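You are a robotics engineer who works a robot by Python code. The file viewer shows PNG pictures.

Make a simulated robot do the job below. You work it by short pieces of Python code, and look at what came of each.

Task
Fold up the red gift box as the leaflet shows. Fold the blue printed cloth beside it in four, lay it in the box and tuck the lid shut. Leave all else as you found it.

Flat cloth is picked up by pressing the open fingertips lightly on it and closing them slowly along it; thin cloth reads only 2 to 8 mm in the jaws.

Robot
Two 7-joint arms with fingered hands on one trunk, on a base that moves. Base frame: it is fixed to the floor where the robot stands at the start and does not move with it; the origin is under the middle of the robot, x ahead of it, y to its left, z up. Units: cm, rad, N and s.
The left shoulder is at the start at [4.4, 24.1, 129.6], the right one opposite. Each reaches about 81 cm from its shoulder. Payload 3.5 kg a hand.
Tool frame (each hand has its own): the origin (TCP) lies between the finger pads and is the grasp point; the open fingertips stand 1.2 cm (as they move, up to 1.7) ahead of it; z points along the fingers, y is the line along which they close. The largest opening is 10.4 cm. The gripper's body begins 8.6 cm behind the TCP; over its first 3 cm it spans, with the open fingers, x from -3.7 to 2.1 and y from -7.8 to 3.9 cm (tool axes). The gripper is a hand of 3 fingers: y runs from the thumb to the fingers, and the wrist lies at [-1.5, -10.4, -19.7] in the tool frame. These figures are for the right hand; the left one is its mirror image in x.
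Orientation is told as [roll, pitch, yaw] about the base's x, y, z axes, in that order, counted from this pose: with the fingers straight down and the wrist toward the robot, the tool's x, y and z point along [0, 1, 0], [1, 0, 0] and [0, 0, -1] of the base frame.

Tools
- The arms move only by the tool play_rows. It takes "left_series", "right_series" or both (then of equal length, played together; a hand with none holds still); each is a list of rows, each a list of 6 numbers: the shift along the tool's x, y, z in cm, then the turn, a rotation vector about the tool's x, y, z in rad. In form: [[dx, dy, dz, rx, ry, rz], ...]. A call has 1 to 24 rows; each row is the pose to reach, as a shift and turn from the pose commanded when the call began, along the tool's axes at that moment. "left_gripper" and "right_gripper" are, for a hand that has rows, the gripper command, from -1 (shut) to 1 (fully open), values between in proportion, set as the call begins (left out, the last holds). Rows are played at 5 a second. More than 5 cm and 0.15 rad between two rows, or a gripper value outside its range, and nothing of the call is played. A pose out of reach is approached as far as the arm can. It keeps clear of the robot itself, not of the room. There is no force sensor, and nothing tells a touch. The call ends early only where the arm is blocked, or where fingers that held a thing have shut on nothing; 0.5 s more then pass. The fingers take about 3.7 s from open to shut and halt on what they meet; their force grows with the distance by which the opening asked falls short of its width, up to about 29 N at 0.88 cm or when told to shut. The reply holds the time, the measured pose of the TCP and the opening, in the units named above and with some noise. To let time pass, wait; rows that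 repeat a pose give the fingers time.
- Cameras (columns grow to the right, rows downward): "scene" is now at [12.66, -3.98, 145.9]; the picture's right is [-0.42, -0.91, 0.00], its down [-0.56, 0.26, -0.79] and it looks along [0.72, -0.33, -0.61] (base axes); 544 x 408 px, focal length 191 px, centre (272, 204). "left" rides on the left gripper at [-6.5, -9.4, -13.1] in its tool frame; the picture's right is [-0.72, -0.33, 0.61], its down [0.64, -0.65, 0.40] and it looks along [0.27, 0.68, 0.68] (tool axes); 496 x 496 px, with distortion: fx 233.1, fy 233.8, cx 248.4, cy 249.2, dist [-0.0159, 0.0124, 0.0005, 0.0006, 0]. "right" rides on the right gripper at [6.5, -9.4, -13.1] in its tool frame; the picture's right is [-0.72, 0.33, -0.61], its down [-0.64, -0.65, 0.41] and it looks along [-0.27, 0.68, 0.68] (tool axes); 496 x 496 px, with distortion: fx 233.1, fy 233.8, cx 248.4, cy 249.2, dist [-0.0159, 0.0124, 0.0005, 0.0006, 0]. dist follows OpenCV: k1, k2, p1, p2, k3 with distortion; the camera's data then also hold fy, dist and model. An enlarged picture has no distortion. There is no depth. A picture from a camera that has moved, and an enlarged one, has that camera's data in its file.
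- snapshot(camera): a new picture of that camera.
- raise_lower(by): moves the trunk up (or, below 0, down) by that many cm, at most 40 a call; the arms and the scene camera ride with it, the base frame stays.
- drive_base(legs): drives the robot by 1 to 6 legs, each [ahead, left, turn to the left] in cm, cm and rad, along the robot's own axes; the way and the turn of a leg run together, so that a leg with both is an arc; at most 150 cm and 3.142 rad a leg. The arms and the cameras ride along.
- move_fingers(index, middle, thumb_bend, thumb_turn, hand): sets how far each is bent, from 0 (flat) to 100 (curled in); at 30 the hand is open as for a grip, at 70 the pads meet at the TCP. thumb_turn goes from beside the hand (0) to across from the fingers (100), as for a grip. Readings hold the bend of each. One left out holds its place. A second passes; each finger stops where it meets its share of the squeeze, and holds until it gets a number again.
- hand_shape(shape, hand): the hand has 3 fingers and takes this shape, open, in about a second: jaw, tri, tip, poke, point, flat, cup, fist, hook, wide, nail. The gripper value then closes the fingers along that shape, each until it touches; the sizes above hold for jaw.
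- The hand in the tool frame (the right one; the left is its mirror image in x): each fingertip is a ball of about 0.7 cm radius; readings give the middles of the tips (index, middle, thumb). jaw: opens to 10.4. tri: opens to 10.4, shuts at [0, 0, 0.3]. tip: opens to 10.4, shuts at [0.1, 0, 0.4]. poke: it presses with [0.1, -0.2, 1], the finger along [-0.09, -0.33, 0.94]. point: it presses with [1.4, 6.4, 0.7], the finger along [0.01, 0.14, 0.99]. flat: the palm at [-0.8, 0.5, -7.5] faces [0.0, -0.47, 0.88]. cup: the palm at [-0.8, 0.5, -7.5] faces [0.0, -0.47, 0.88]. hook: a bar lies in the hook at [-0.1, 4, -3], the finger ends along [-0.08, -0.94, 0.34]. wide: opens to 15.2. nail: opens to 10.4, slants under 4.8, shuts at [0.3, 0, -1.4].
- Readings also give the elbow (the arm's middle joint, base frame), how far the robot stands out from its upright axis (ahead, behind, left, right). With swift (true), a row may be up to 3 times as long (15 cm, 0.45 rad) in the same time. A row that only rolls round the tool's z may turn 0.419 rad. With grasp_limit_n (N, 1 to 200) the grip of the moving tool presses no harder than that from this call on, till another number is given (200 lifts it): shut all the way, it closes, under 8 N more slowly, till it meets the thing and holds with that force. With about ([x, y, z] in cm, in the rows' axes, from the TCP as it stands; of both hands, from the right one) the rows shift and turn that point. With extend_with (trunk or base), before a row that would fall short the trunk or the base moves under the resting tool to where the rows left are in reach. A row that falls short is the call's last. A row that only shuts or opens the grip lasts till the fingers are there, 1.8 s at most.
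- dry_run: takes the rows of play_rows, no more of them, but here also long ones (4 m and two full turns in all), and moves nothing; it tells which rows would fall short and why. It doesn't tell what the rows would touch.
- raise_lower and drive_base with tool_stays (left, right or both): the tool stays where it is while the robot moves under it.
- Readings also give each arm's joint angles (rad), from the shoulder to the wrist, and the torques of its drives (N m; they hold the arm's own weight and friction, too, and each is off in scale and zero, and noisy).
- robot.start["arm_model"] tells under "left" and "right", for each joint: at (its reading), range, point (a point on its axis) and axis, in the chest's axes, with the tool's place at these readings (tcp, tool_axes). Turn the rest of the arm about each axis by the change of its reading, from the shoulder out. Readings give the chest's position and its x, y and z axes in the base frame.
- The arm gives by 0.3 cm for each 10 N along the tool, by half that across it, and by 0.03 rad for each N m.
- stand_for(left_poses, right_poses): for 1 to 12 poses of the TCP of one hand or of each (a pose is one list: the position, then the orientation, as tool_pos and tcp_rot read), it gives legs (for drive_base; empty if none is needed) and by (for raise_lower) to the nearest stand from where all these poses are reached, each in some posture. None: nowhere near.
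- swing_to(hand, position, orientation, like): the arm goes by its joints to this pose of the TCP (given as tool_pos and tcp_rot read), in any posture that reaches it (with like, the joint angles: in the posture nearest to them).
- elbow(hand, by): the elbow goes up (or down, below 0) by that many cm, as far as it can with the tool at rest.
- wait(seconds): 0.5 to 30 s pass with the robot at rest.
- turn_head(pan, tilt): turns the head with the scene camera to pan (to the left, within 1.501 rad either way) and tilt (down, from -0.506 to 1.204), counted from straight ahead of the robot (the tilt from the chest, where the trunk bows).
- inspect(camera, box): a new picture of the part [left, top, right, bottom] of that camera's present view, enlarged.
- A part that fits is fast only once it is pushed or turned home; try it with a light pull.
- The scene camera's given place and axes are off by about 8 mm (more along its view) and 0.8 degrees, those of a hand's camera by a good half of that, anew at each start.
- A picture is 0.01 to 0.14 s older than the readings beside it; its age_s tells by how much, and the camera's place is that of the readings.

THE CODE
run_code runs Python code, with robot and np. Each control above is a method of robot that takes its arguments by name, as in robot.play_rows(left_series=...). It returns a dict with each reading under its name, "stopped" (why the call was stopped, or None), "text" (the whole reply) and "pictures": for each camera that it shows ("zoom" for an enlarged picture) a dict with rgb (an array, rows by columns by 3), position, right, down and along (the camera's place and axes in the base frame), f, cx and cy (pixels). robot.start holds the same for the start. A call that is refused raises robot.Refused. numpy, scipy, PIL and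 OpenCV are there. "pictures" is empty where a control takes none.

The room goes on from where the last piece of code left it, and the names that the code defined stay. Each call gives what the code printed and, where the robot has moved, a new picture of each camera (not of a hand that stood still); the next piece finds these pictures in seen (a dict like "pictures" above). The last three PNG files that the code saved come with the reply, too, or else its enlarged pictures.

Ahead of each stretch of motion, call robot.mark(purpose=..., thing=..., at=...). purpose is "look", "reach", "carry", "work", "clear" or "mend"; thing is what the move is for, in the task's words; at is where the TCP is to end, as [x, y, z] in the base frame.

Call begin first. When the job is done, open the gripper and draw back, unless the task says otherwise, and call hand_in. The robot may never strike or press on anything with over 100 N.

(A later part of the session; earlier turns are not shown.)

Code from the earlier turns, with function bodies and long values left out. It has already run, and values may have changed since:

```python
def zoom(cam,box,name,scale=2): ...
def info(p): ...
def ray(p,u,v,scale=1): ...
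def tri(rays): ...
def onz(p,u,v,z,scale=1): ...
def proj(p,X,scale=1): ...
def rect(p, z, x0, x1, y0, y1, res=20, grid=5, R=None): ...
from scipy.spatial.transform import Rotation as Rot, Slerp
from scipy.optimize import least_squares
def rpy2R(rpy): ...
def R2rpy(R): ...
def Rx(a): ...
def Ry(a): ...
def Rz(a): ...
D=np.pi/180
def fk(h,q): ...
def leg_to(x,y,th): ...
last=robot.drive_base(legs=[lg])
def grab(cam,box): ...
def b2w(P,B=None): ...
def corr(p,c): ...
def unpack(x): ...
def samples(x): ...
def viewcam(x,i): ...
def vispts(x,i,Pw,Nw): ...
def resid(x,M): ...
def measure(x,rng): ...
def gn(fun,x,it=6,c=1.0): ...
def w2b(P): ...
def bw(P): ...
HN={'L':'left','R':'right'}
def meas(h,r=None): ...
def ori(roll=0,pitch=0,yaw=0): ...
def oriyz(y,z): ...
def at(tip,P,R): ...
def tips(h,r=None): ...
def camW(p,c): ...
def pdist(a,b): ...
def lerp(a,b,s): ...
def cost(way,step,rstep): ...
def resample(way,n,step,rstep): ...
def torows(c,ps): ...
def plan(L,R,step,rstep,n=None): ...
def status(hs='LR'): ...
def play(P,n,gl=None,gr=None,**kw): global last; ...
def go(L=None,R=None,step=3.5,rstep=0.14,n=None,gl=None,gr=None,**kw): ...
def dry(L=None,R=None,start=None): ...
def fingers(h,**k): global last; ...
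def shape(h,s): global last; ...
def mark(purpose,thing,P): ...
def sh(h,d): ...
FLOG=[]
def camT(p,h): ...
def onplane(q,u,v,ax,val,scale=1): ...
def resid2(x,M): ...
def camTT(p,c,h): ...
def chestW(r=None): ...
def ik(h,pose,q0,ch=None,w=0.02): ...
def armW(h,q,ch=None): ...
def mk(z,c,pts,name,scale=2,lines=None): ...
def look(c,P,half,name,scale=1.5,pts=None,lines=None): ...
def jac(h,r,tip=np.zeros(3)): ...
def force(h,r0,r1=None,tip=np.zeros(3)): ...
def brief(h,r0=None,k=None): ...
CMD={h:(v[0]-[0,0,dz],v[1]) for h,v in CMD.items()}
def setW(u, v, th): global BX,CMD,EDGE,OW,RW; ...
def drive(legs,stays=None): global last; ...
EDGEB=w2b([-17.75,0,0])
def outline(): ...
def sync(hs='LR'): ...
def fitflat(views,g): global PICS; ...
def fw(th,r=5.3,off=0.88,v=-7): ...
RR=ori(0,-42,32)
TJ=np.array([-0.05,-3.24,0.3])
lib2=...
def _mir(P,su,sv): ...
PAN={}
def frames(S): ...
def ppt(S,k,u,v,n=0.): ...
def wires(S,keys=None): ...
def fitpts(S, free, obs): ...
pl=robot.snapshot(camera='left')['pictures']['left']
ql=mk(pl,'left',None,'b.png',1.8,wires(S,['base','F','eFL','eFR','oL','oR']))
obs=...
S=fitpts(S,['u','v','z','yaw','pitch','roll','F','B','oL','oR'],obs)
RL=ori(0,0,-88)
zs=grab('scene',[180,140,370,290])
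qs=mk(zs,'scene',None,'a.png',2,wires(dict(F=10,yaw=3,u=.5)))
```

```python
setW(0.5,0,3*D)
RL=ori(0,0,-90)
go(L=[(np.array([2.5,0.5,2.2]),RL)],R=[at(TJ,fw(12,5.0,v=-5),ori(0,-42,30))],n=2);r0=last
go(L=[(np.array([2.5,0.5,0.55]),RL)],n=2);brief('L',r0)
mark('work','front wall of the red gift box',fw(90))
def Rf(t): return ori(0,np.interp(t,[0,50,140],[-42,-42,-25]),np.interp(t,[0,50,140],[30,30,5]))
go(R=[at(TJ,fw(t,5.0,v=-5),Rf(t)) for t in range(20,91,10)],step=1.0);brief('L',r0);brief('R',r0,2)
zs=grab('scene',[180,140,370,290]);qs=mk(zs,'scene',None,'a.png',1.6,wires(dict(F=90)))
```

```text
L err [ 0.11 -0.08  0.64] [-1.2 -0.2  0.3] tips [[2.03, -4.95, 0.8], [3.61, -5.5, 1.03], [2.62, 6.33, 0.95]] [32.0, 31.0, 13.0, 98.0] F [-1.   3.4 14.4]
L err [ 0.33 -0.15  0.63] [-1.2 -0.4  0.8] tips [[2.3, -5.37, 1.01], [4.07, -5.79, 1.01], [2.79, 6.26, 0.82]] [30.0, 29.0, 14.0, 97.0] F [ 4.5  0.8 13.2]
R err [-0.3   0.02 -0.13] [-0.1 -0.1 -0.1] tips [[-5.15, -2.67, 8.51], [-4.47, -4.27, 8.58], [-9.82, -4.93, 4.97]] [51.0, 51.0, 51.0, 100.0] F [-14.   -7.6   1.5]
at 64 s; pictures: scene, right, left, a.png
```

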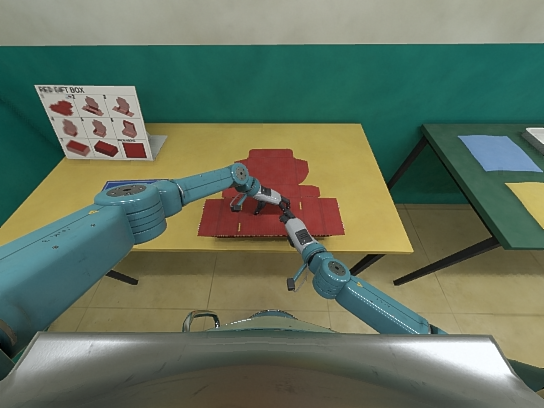

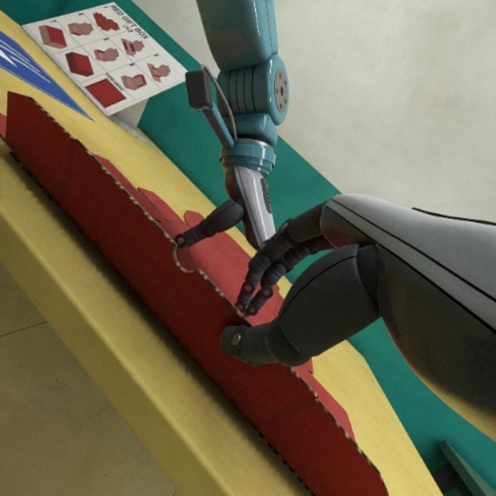

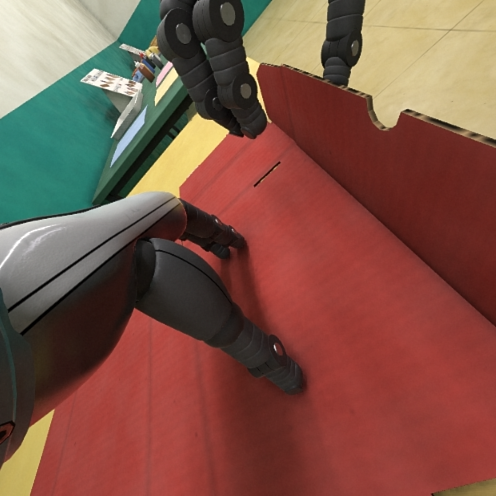

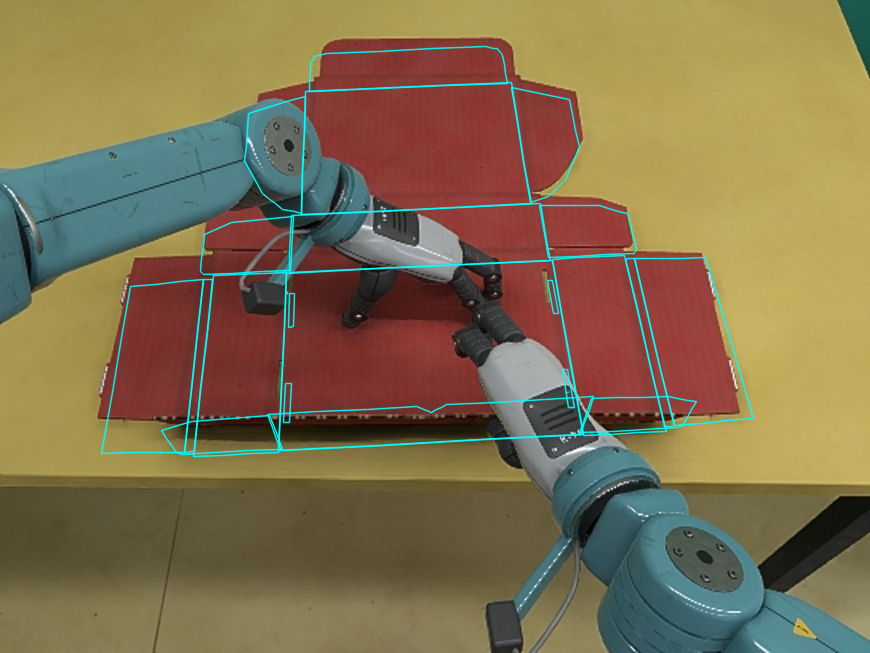

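```python
def snap(c,name,scale=1.8,S=None,keys=None):
    p=robot.snapshot(camera=c)['pictures'][c];return mk(p,c,None,name,scale,None if S is None else wires(S,keys))
obs=[(qs,1.6,(702,253),'iR',8.1,-26.5),(qs,1.6,(739,412),'iR',-8.1,-26.5),(qs,1.6,(98,417),'iL',-8.1,26.5),(qs,1.6,(135,258),'iL',8.1,26.5),(qs,1.6,(576,92),'dR',29.6,-17.1),(qs,1.6,(259,94),'dL',29.6,17.1)]
ql=camW(seen['left'],'left')
obs+=[(ql,1,(369,96),'F',-15.5,-1.1),(ql,1,(403,111),'F',-15.5,1.1),(ql,1,(284,65),'F',-15.5,-12.1)]
S=fitpts(dict(F=65,u=1.5),['u','v','z','yaw','pitch','F'],obs)
snap('left','b.png',1.5,S,['base','F','eFR']);
```

```text
{'u': 1.9, 'v': 0.5, 'z': -0.1, 'yaw': -2.8, 'pitch': -0.3, 'F': 70.2} res [ 0.   -0.03  0.09  0.02  0.01  0.02 -0.01 -0.04  0.03 -0.04  0.04  0.07
  0.09  0.13  0.16  0.03 -0.22 -0.05]
at 64 s; pictures: b.png
```

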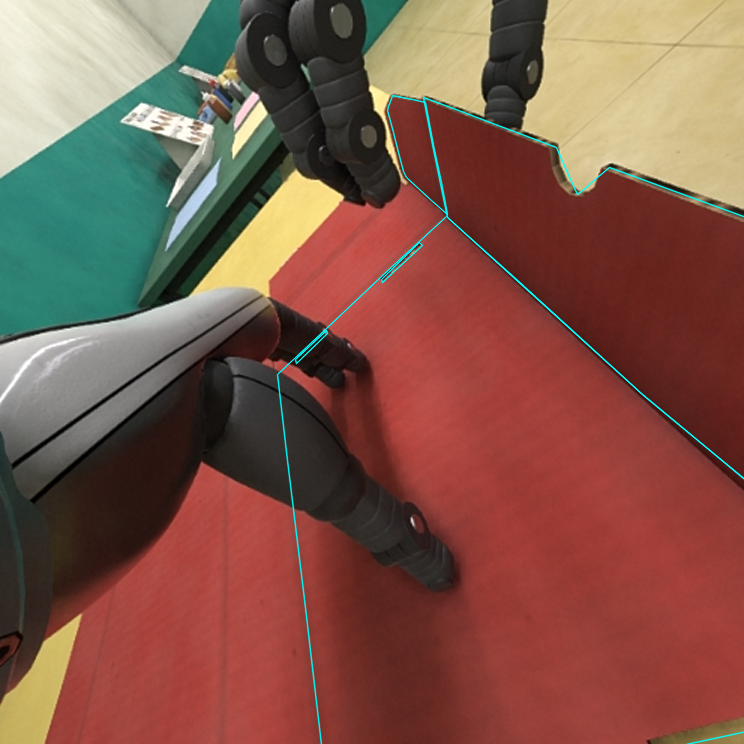

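```python
setW(S['u'],S['v'],S['yaw']*D)
mark('work','front wall of the red gift box',[-17,-5,3])
TC=np.array([-0.15,0,0.4])
go(R=[at(TJ,fw(50,5.3,v=-5),ori(0,-35,20)),at(TJ,[-17.5,-5,2.5],ori(0,-40,25)),at(TC,[-18,-5,4],ori(0,-45,30))],step=2)
go(L=[(np.array([1.5,0.2,2.0]),ori(0,0,-89)),(np.array([3,0.5,2.0]),RL)],R=[CMD['R']],gr=-1,n=6)
brief('L');brief('R')
ql=snap('left','b.png',1.5,dict(F=40),['base','F','eFR']);
```

```text
L err [0.01 0.08 0.03] [-0.2  0.1  0.1] tips [[2.41, -5.14, 1.76], [4.1, -5.3, 1.65], [2.95, 6.49, 1.8]] [30.0, 30.0, 33.0, 97.0] 
R err [-0.    0.03 -0.14] [-0.2 -0.1 -0.1] tips [[-18.23, -4.14, 4.12], [-17.46, -5.71, 4.07], [-18.52, -4.99, 3.77]] [71.0, 71.0, 70.0, 100.0]
at 69 s; pictures: scene, right, left, b.png
```

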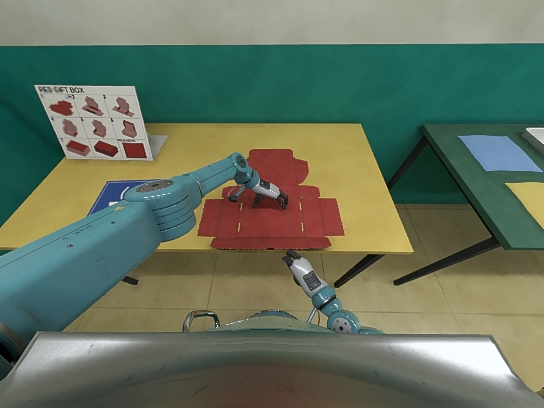

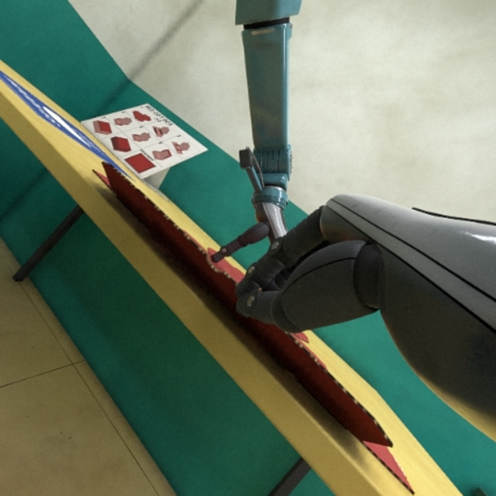

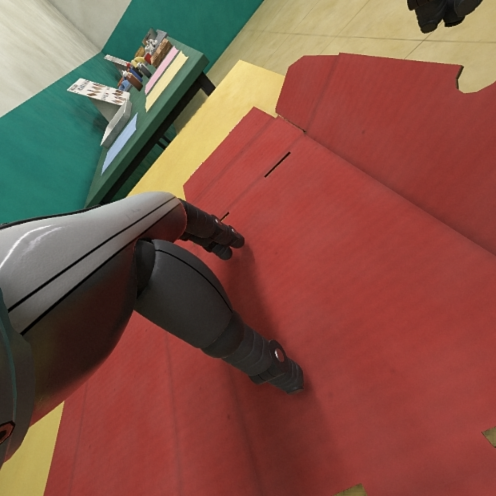

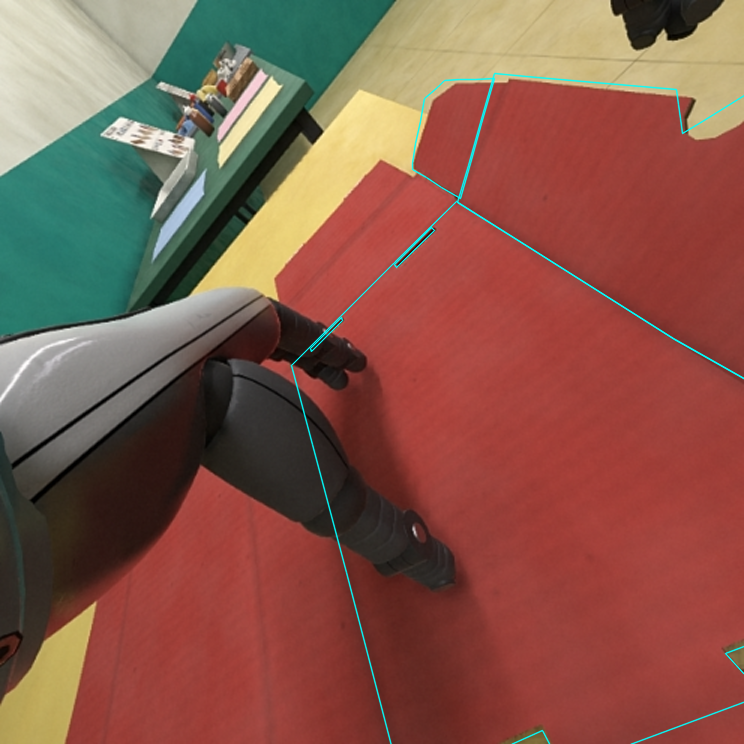

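```python
S=fitpts(dict(F=33),['F'],[(ql,1.5,(510,79),'F',-15.5,-12.1),(ql,1.5,(694,98),'F',-15.5,-1.1)])
TF=np.array([-0.25,0.7,0.4]);RR=ori(0,-45,25);r0=last
go(L=[(np.array([3,0.5,0.1]),RL)],R=[at(TF,[-16,-4,2.3],RR),at(TF,fw(28,6,v=-4),RR)],n=3);brief('L',r0)
def Rf(t): return ori(0,np.interp(t,[0,90,160],[-45,-45,-25]),np.interp(t,[0,60,160],[25,25,10]))
go(R=[at(TF,fw(t,5.9,v=-4),Rf(t)) for t in range(40,141,10)],step=1.2);brief('L',r0);brief('R',r0,1)
ql=snap('left','b.png',1.5,dict(F=140),['base','F','eFR']);
zs=grab('scene',[180,140,370,290]);qs=mk(zs,'scene',None,'a.png',1.6,wires(dict(F=140)))
```

```text
{'F': 30.4} res [-0.03 -0.    0.06 -0.03]
L err [-0.19  0.05  1.49] [-0.2  0.1  0. ] tips [[2.2, -5.16, 1.32], [3.89, -5.33, 1.21], [2.76, 6.46, 1.36]] [30.0, 30.0, 33.0, 97.0] F [-0.3  0.4  0.8]
L err [-0.19  0.07  1.43] [-0.2  0.1  0.1] tips [[2.21, -5.14, 1.26], [3.86, -5.22, 1.18], [2.74, 6.48, 1.3]] [30.0, 31.0, 34.0, 97.0] F [ 0.2 -0.5 -0.4]
R err [-1.52  0.05 -0.06] [-0.3 -0.2  0.1] tips [[-6.73, -3.21, 4.4], [-6.5, -4.93, 4.27], [-7.51, -4.12, 4.01]] [70.0, 71.0, 71.0, 100.0] F [-6.6 -4.5  0.3]
at 72 s; pictures: scene, right, left, b.png, a.png
```

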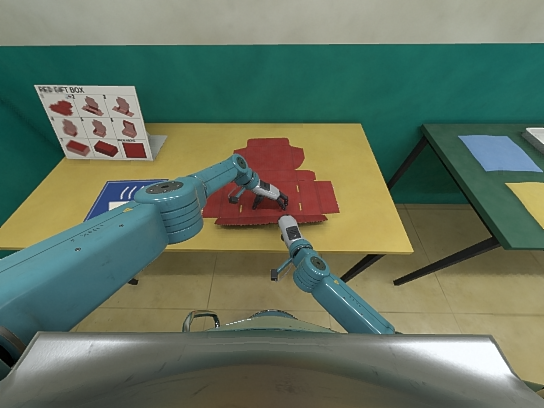

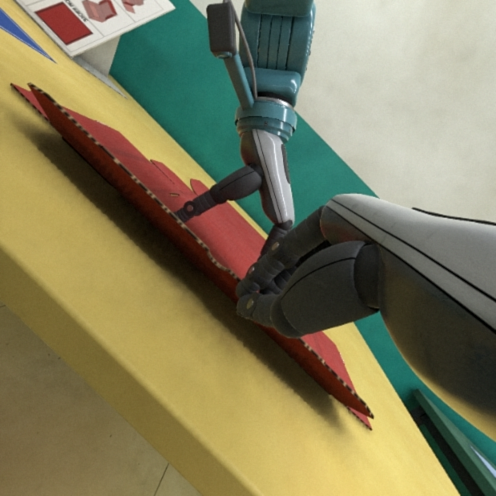

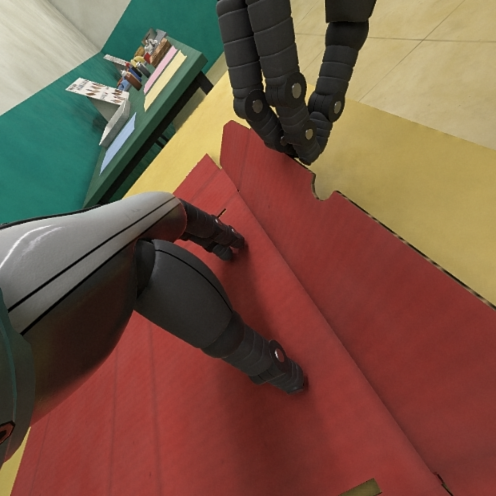

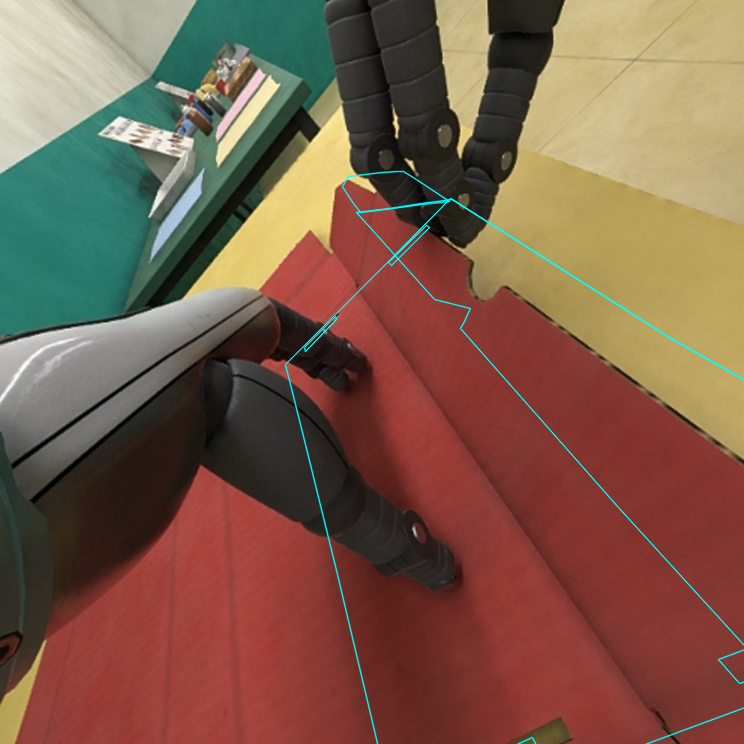

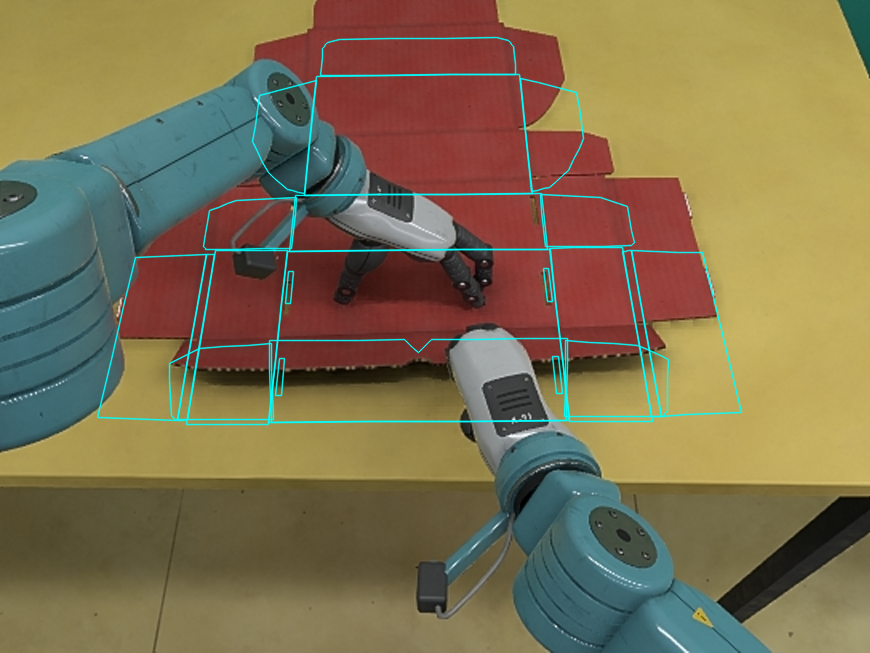

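```python
for r in FLOG[-2:]:
    print([k for k in r.keys() if k not in robot.start.keys()]);print(r['text'][:300],'...',r['text'][-300:]);print(r['left_joint angles'],r['right_joint angles'])
obs=[(qs,1.6,(680,178),'iR',8.1,-26.5),(qs,1.6,(717,317),'iR',-8.1,-26.5),(qs,1.6,(116,337),'iL',-8.1,26.5),(qs,1.6,(557,37),'dR',29.6,-17.1),(qs,1.6,(256,45),'dL',29.6,17.1),(ql,1.5,(508,287),'F',-15.5,1.1),(ql,1.5,(470,259),'F',-15.5,-1.1)]
S=fitpts(dict(F=35,u=8),['u','v','yaw','F'],obs)
```

```text
['left hand out of reach, approached as far as the arm can', "left joints allow a turn about the tool's z of", "right joints allow a turn about the tool's z of"]
t: 69.7
left_tool_pos: [67.2, -20.5, 81.66]
left_tcp_rot: [-0.002, -0.004, -1.4]
left_gripper_width: 9.88
left_shape: jaw
left_bend: [30.0, 30.0, 33.0, 97.0]
left_fingertips: [[-0.61, 5.71, 0.29], [1.08, 5.88, 0.4], [-0.05, -5.91, 0.21]]
left_joint angles: [1.112, -0.14, -1.492, 0.162, 2.075, -0.981 ... : [1.047, -4.887]
trunk travel left (down, up): [-39.1, 36.3]
robot x, y, heading: [15.59, -30.04, 0.159]
stands out: [58.0, 24.0, 30.0, 42.0]
chest position: [17.98, -29.46, 129.67]
chest axes: [[0.985, 0.1595, -0.0663], [-0.1599, 0.9871, 0.0], [0.0654, 0.0106, 0.9978]]
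head pan, tilt: [0.0, 0.979]
[1.112, -0.14, -1.492, 0.162, 2.075, -0.981, -1.616] [-0.138, 0.443, -0.946, 1.667, -1.85, -0.567, 2.075]
["right joints allow a turn about the tool's z of"]
t: 72.2
left_tool_pos: [67.19, -20.48, 81.6]
left_tcp_rot: [-0.002, -0.003, -1.398]
left_gripper_width: 9.86
left_shape: jaw
left_bend: [30.0, 31.0, 34.0, 97.0]
left_fingertips: [[-0.61, 5.71, 0.29], [1.04, 5.79, 0.37], [-0.05, -5.91, 0.21]]
left_joint angles: [1.115, -0.136, -1.531, 0.168, 2.115, - ...  [0.349, -1.92]
trunk travel left (down, up): [-39.1, 36.3]
robot x, y, heading: [15.59, -30.04, 0.159]
stands out: [58.0, 24.0, 30.0, 35.0]
chest position: [18.0, -29.47, 129.66]
chest axes: [[0.985, 0.1595, -0.0664], [-0.1598, 0.9871, 0.0001], [0.0656, 0.0105, 0.9978]]
head pan, tilt: [0.0, 0.979]
[1.115, -0.136, -1.531, 0.168, 2.115, -0.976, -1.616] [-0.012, 0.215, -0.752, 1.756, -0.817, -0.635, 1.023]
{'u': 8.4, 'v': 0.3, 'yaw': 1.7, 'F': 38.9} res [-0.09 -0.01  0.04 -0.03 -0.02  0.03  0.06  0.04  0.05  0.16 -0.11 -0.
  0.1   0.14]
at 72 s; pictures: none, as the robot has not moved
```

```python
lib3='''
class Short(Exception): pass
BASEKEYS=set(robot.start.keys())
def play(P,n,gl=None,gr=None,check=True,**kw):
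    global last
    if check:
        idx=np.unique(np.linspace(0,n-1,min(n,24)).round().astype(int))
        r=robot.dry_run(**{HN[h]+'_series':torows(CMD[h],[ps[i] for i in idx]) for h,ps in P.items()})
        if 'every row is in reach' not in r['text']: raise Short('%d rows: '%len(idx)+r['text'].split('fingertips')[0])
    k=int(np.ceil(n/24))
    for ch in np.array_split(np.arange(n),k):
        a=dict(kw)
        for h,ps in P.items():
            a[HN[h]+'_series']=torows(CMD[h],[ps[i] for i in ch])
        if ch[0]==0:
            if gl is not None:a['left_gripper']=gl
            if gr is not None:a['right_gripper']=gr
        last=robot.play_rows(**a);FLOG.append(last)
        extra={k:last[k] for k in last if k not in BASEKEYS and 'allow a turn' not in k}
        if last['stopped'] or extra:
            print('STOP',last['stopped'],extra)
            if last['stopped'] or any(('reach' in k or 'short' in k or 'block' in k) for k in extra):
                for h in P: CMD[h]=meas(h)
                raise Short('ended early')
        for h,ps in P.items(): CMD[h]=ps[ch[-1]]
    return True
def lift(by,stays=None):
    global last
    z0=chestW()[0][2];kw={} if stays is None else dict(tool_stays=stays)
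    last=robot.raise_lower(by=by,**kw);print('trunk',round(chestW()[0][2]-z0,1),last['stopped'],chestW()[0],chestW()[1][:,2],last['stands out'])
    sync()
'''
exec(lib3);open('lib3.py','w').write(lib3)
sync();setW(S['u'],S['v'],S['yaw']*D)
mark('mend','base of the red gift box',[2,0.5,1.3])
go(L=[sh('L',[-0.5,0,1.5])],R=[sh('R',[-1.5,0,-0.8])],n=2)
drive([[9,0,0]],'both');lift(-11,'both');status()
```

```text
moved [ 8.89 -0.35  0.12] 0.0 None
trunk -4.4 None [-45.66    1.09   45.291] [ 0.092 -0.004  0.996] [50.0, 24.0, 41.0, 37.0]
L p [-6.05  0.5   3.07] rpy [  0.  -0. -92.] err [0. 0. 0.] [0. 0. 0.] w 9.88 [30.0, 30.0, 34.0, 97.0] 
   tips [[-6.82, -5.2, 2.79], [-5.11, -5.42, 2.68], [-5.94, 6.4, 2.85]] q [1.28, 0.42, -1.78, 1.48, 1.64, -0.63, -0.66]
R p [-17.15  -3.78   3.82] rpy [ -0. -31.  12.] err [0. 0. 0.] [0. 0. 0.] w 0.0 [70.0, 71.0, 71.0, 100.0] 
   tips [[-16.75, -3.1, 3.7], [-16.58, -4.84, 3.57], [-17.55, -3.99, 3.31]] q [-0.33, 0.28, -0.8, 2.09, -1.03, -0.71, 1.02]
at 77 s; pictures: scene, right, left
```

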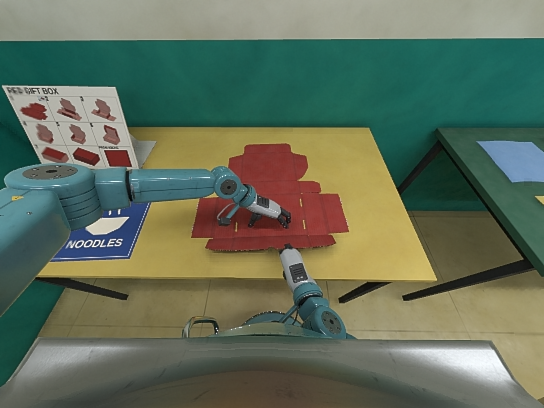

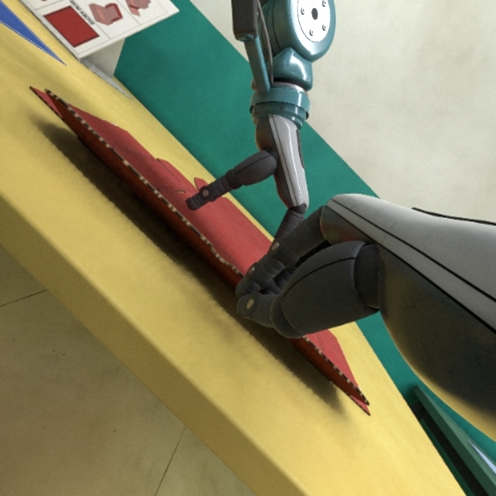

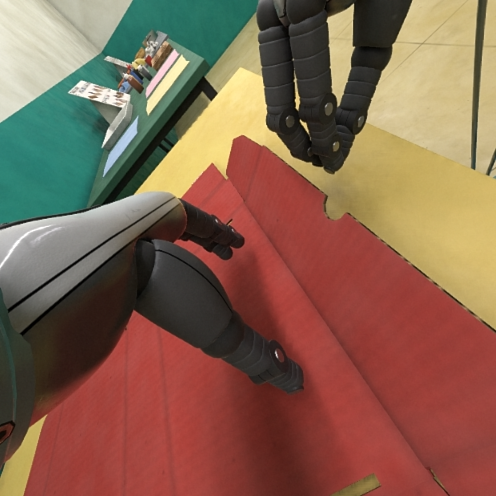

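```python
print({k:last[k] for k in last if k not in BASEKEYS})
RL=ori(0,0,-90);RR=ori(0,-42,28)
go(L=[(np.array([1.0,0.7,2.6]),RL),(np.array([1.0,0.7,2.0]),RL)],R=[at(TF,[-16.3,-4,2.5],RR)],step=2.5);r0=last
go(L=[(np.array([1.0,0.7,0.15]),RL)],n=3);brief('L',r0)
```

```text
{'right hand out of reach, approached as far as the arm can': 'row 1'}
L err [ 0.09 -0.25  0.98] [-1.6 -0.3 -0.2] tips [[0.47, -5.26, 1.0], [2.1, -5.34, 0.93], [1.1, 6.46, 0.88]] [30.0, 31.0, 33.0, 97.0] F [-1.3  3.7 20.4]
at 80 s; pictures: scene, right, left
```

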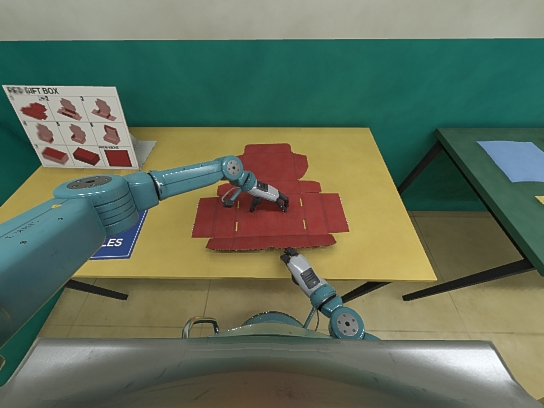

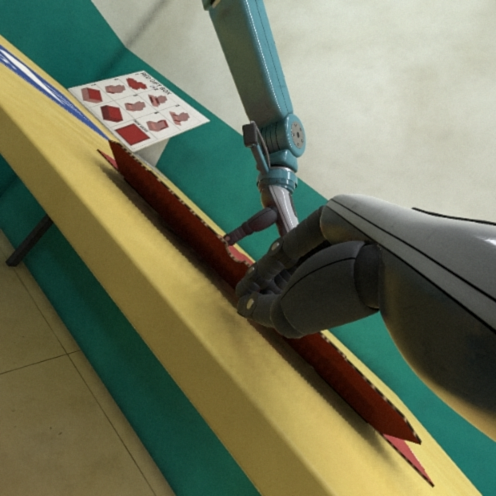

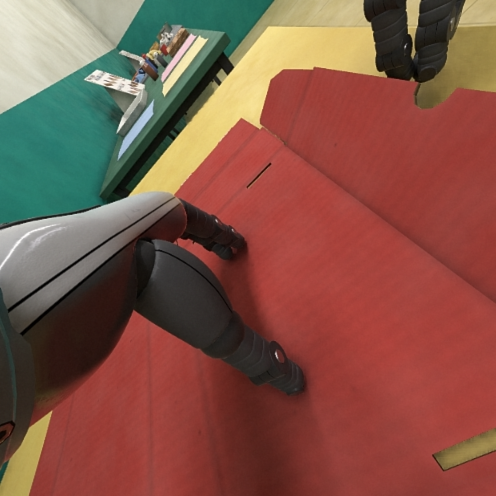

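```python
mark('work','front wall of the red gift box',fw(140))
def Rf(t): return ori(0,np.interp(t,[0,90,160],[-42,-42,-28]),np.interp(t,[0,60,160],[28,28,18]))
go(R=[at(TF,fw(t,6.0,v=-3.5),Rf(t)) for t in range(30,101,10)],step=1.2);brief('L',r0);brief('R',r0,1)
ql=snap('left','b.png',1.5,dict(F=100),['base','F','eFR']);
```

```text
L err [ 0.53 -0.21  0.99] [-1.1 -0.6  0.4] tips [[0.96, -5.23, 0.95], [2.64, -5.7, 1.0], [1.39, 6.29, 0.97]] [30.0, 29.0, 38.0, 97.0] F [ 6.6  2.2 18.2]
R err [-0.16  0.06  0.03] [ 0.  -0.2  0.3] tips [[-9.26, -2.79, 6.05], [-8.86, -4.37, 5.87], [-9.77, -3.64, 5.41]] [71.0, 72.0, 70.0, 100.0] F [-14.2  -6.2   2.8]
at 82 s; pictures: scene, right, left, b.png
```

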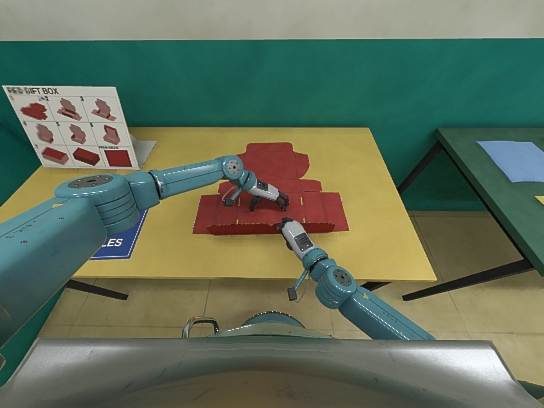

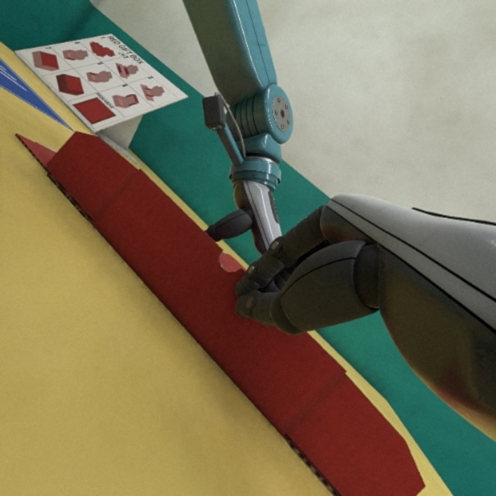

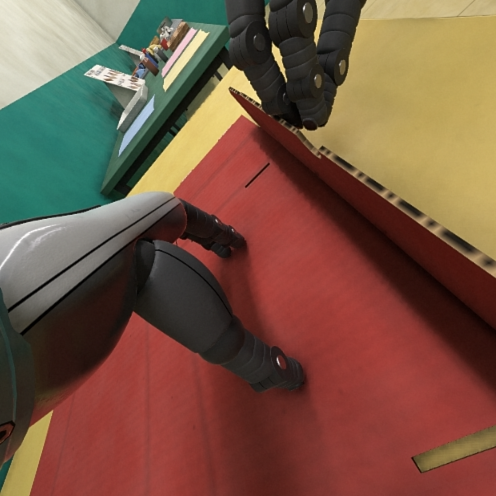

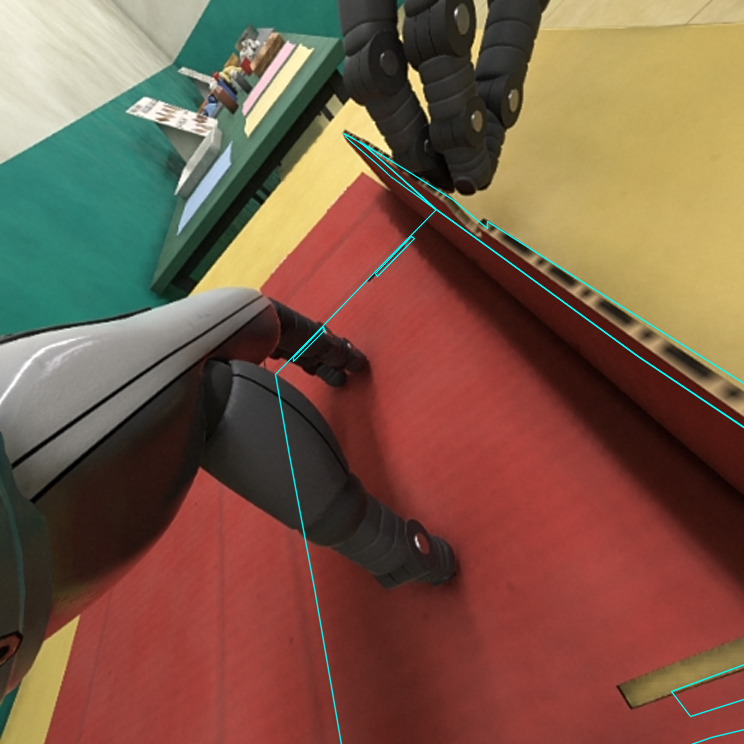

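```python
go(L=[sh('L',[0,0,-0.5])],R=[at(TF,fw(98,6.0,v=-3.5)+[1.1,0,0],Rf(98))],n=2);brief('L',r0)
go(R=[at(TF,fw(t,6.0,v=-3.5)+[1.2,0,0],Rf(t)) for t in range(110,146,7)],step=1.0);brief('L',r0);brief('R',r0,1)
ql=snap('left','b.png',1.5,dict(F=140,u=1.2),['base','F','eFR']);
zs=grab('scene',[180,140,370,290]);qs=mk(zs,'scene',None,'a.png',1.6,wires(dict(F=140,u=1.2)))
```

```text
L err [ 0.49 -0.5   1.52] [-1.6 -0.6  0.7] tips [[0.95, -5.53, 1.03], [2.53, -5.68, 0.89], [1.34, 6.12, 0.88]] [30.0, 30.0, 38.0, 97.0] F [ 3.2  0.6 28.8]
L err [ 0.39 -0.44  1.55] [-1.8 -0.7  0.8] tips [[0.86, -5.47, 1.08], [2.61, -5.63, 1.01], [1.36, 5.98, 0.96]] [30.0, 30.0, 38.0, 97.0] F [ 3.4  2.1 29.1]
R err [-0.48  0.19  0.48] [ 0.2 -0.2 -0.1] tips [[-4.23, -2.64, 4.69], [-4.21, -4.41, 4.56], [-4.83, -3.55, 4.29]] [71.0, 73.0, 71.0, 100.0] F [-26.4  -6.4  14.3]
at 88 s; pictures: scene, right, b.png, a.png
```

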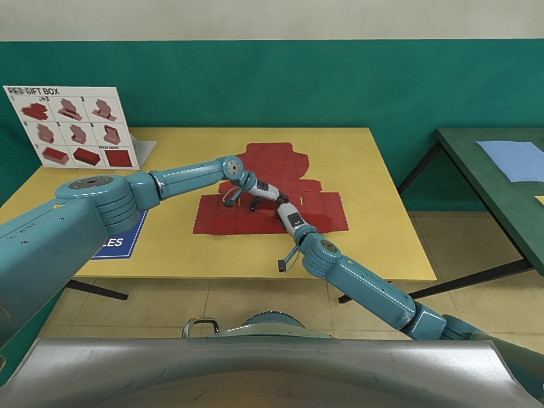

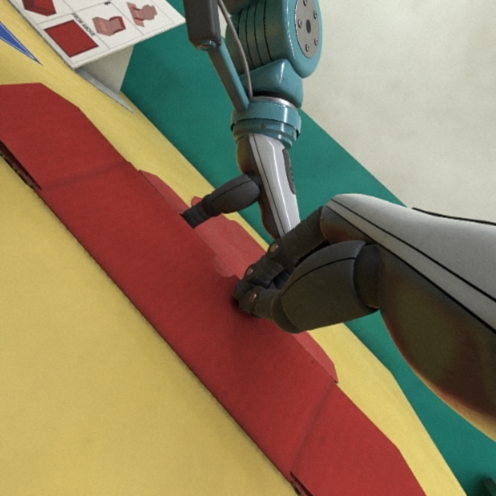

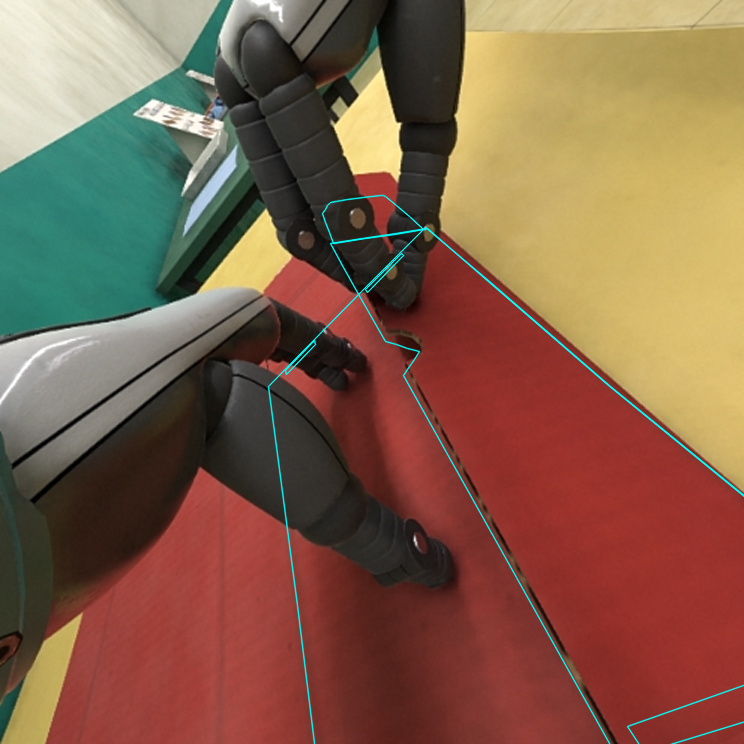

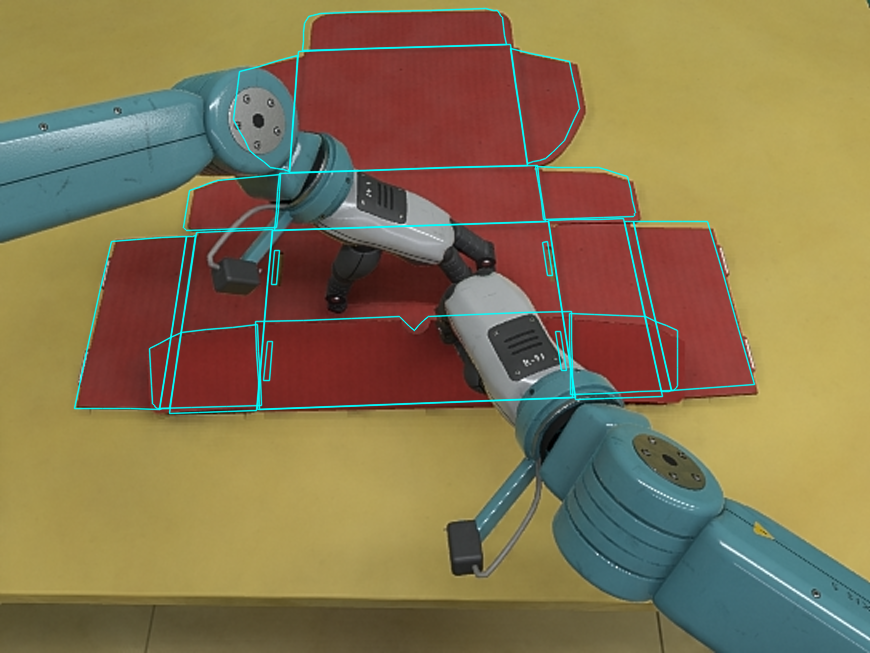

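```python
mark('clear','front wall of the red gift box',[-14,-4,8])
go(R=[at(TF,fw(t,6.2,v=-3.5)+[1.0,0,0],Rf(t)) for t in (120,100,80)]+[at(TF,[-14,-4,7],Rf(60))],step=2.5)
ql=snap('left','b.png',1.5,dict(F=85,u=1.0,yaw=-0.8),['base','F','eFR']);
zs=grab('scene',[180,140,370,290]);qs=mk(zs,'scene',None,'a.png',1.6,wires(dict(F=85,u=1.0,yaw=-0.8)))
```

```text
at 91 s; pictures: scene, right, b.png, a.png
```

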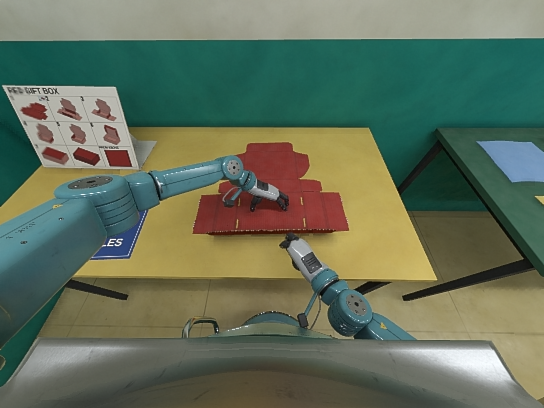

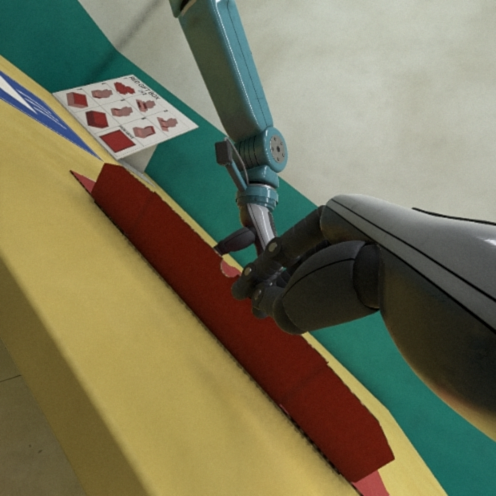

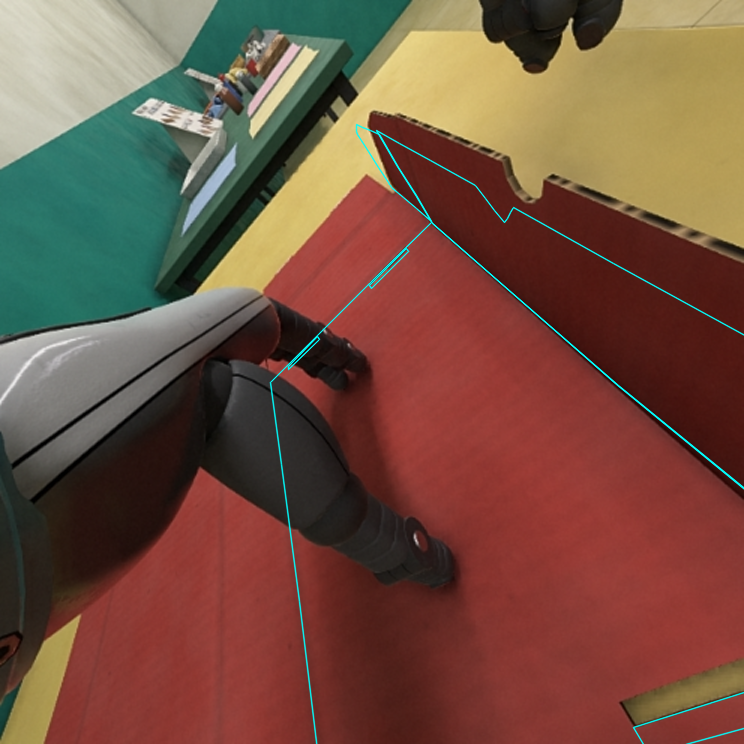

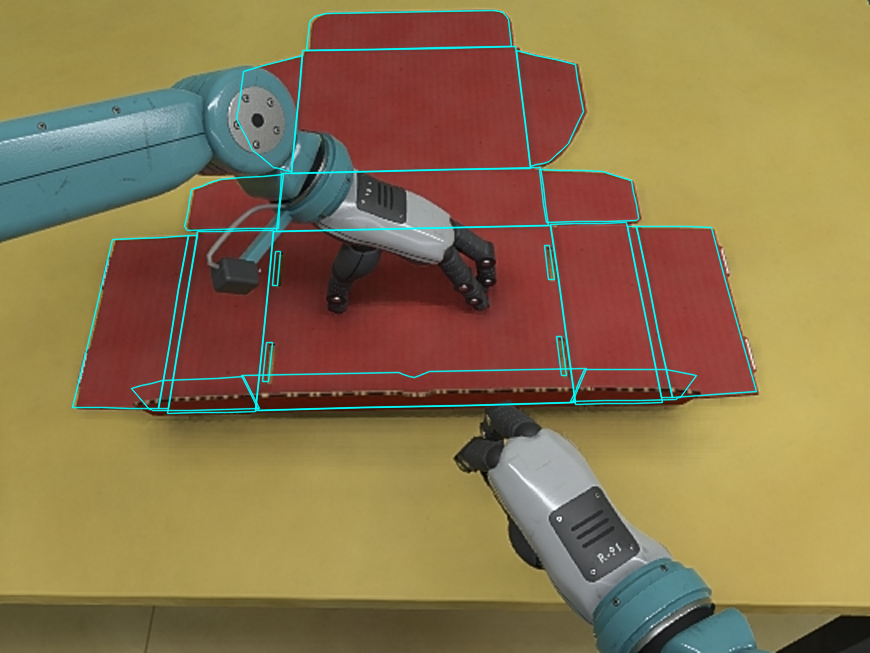

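```python
S=fitpts(dict(F=73,u=1,yaw=-.8),['u','v','yaw','F'],[(ql,1.5,(503,158),'F',-15.5,-1.1),(ql,1.5,(548,178),'F',-15.5,1.1),(ql,1.5,(621,702),'base',-2.8,11.5),(qs,1.6,(713,227),'iR',8.1,-26.5),(qs,1.6,(758,391),'iR',-8.1,-26.5),(qs,1.6,(74,407),'iL',-8.1,26.5),(qs,1.6,(113,239),'iL',8.1,26.5)])
setW(S['u'],S['v'],S['yaw']*D);S=dict(F=S['F'])
print(bw(EDGEB),chestW()[0]);status()
def Rlid(psi,slant=0,down=0):
    # right hand at the lid's right edge; psi: 0 = fingers underneath, 90 = fingers behind
    p=psi*D;y=np.array([np.sin(p),0,-np.cos(p)]);d=np.array([np.cos(p),0,np.sin(p)])
    z=np.array([0,1,0])*np.cos(slant*D)-d*np.sin(slant*D)
    R=oriyz(y,z);return R@Rx(-down*D)
for pull in (9,12):
  for psi,sl in ((10,0),(25,0)):
    R=Rlid(psi,sl);P=np.array([18-pull,-9.5,4.5])
    q,e,m=ik('R',(P,R),np.array([0.6,0.5,-0.3,0.8,0.5,-1.2,-0.5]));print(pull,psi,q.round(2),round(e,2),round(m,2),np.linalg.norm(armW('R',q)[5]-armW('R',q)[1]).round(1))
  dry(L=[sh('L',[0,0,9]),(np.array([-10,-5,10.]),ori(0,0,0)),(np.array([-10,-5,4.5]),ori(0,0,0)),(np.array([-10-pull,-5,15.]),ori(0,0,0)),(np.array([-10-pull,-5,4.5]),ori(0,0,0))],R=[(np.array([-10,-30,12.]),ori(0,-20,40))]*5)
```

```text
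{'u': 1.0, 'v': -0.3, 'yaw': -0.7, 'F': 74.3} res [ 0.02  0.01 -0.07 -0.09  0.13  0.28  0.08 -0.09  0.15 -0.03  0.21  0.
  0.22  0.07]
[-22.877   0.382   0.   ] [-46.822   0.838  45.201]
L p [0.44 0.54 1.19] rpy [  1.  -2. -88.] err [ 0.45 -0.46  1.54] [-1.7 -0.5  0.8] w 9.56 [30.0, 30.0, 37.0, 97.0] 
   tips [[-0.02, -5.19, 1.07], [1.73, -5.33, 0.99], [0.27, 6.36, 0.92]] q [1.18, 0.26, -1.59, 1.02, 1.85, -0.76, -1.05]
R p [-15.75  -3.96   6.76] rpy [ -0. -42.  29.] err [ 0.01  0.08 -0.07] [-0.1 -0.3 -0.2] w 0.0 [73.0, 72.0, 76.0, 100.0] 
   tips [[-16.19, -3.72, 6.42], [-15.05, -5.03, 6.6], [-15.29, -4.07, 7.86]] q [-0.2, 0.51, -0.78, 2.1, -1.03, -0.39, 1.2]
9 10 [ 1.03  0.09 -0.14  0.2   1.17 -1.25  1.02] 1.09 0.16 58.3
9 25 [ 0.99  0.08 -0.05  0.2   1.21 -1.16  0.73] 0.09 0.16 58.3
left hand would fall short: row 4, 5 (row 4: the arm would meet the robot's body; short by 2.6 cm and 0.0 rad; the last pose is in reach with the trunk moved by 10.0 cm; with extend_with the robot looks for a place from which the rows are in reach)
left fingertips at the last pose, as now bent (base frame): [[61.9, -27.9, 84.2], [61.7, -26.2, 84.1], [50.5, -29.5, 84.3]]
right fingertips at the last pose, as now bent (base frame): [[69.2, -50.1, 91.8], [70.5, -51.9, 91.7], [69.6, -51.3, 92.2]]
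12 10 [ 0.83  0.05  0.11  0.56  0.92 -1.42  1.13] 0.0 0.46 57.3
12 25 [ 0.69  0.05  0.1   0.77  1.01 -1.32  0.96] 0.0 0.45 55.9
left hand would fall short: row 4, 5 (row 4: the arm would meet the robot's body; short by 6.1 cm and 0.0 rad; the last pose is in reach with the trunk moved by 20.0 cm; with extend_with the robot looks for a place from which the rows are in reach)
left fingertips at the last pose, as now bent (base frame): [[58.9, -28.5, 84.2], [58.8, -26.8, 84.1], [47.5, -30.0, 84.3]]
right fingertips at the last pose, as now bent (base frame): [[69.2, -50.1, 91.8], [70.5, -51.9, 91.7], [69.6, -51.4, 92.2]]
at 94 s; pictures: scene
```

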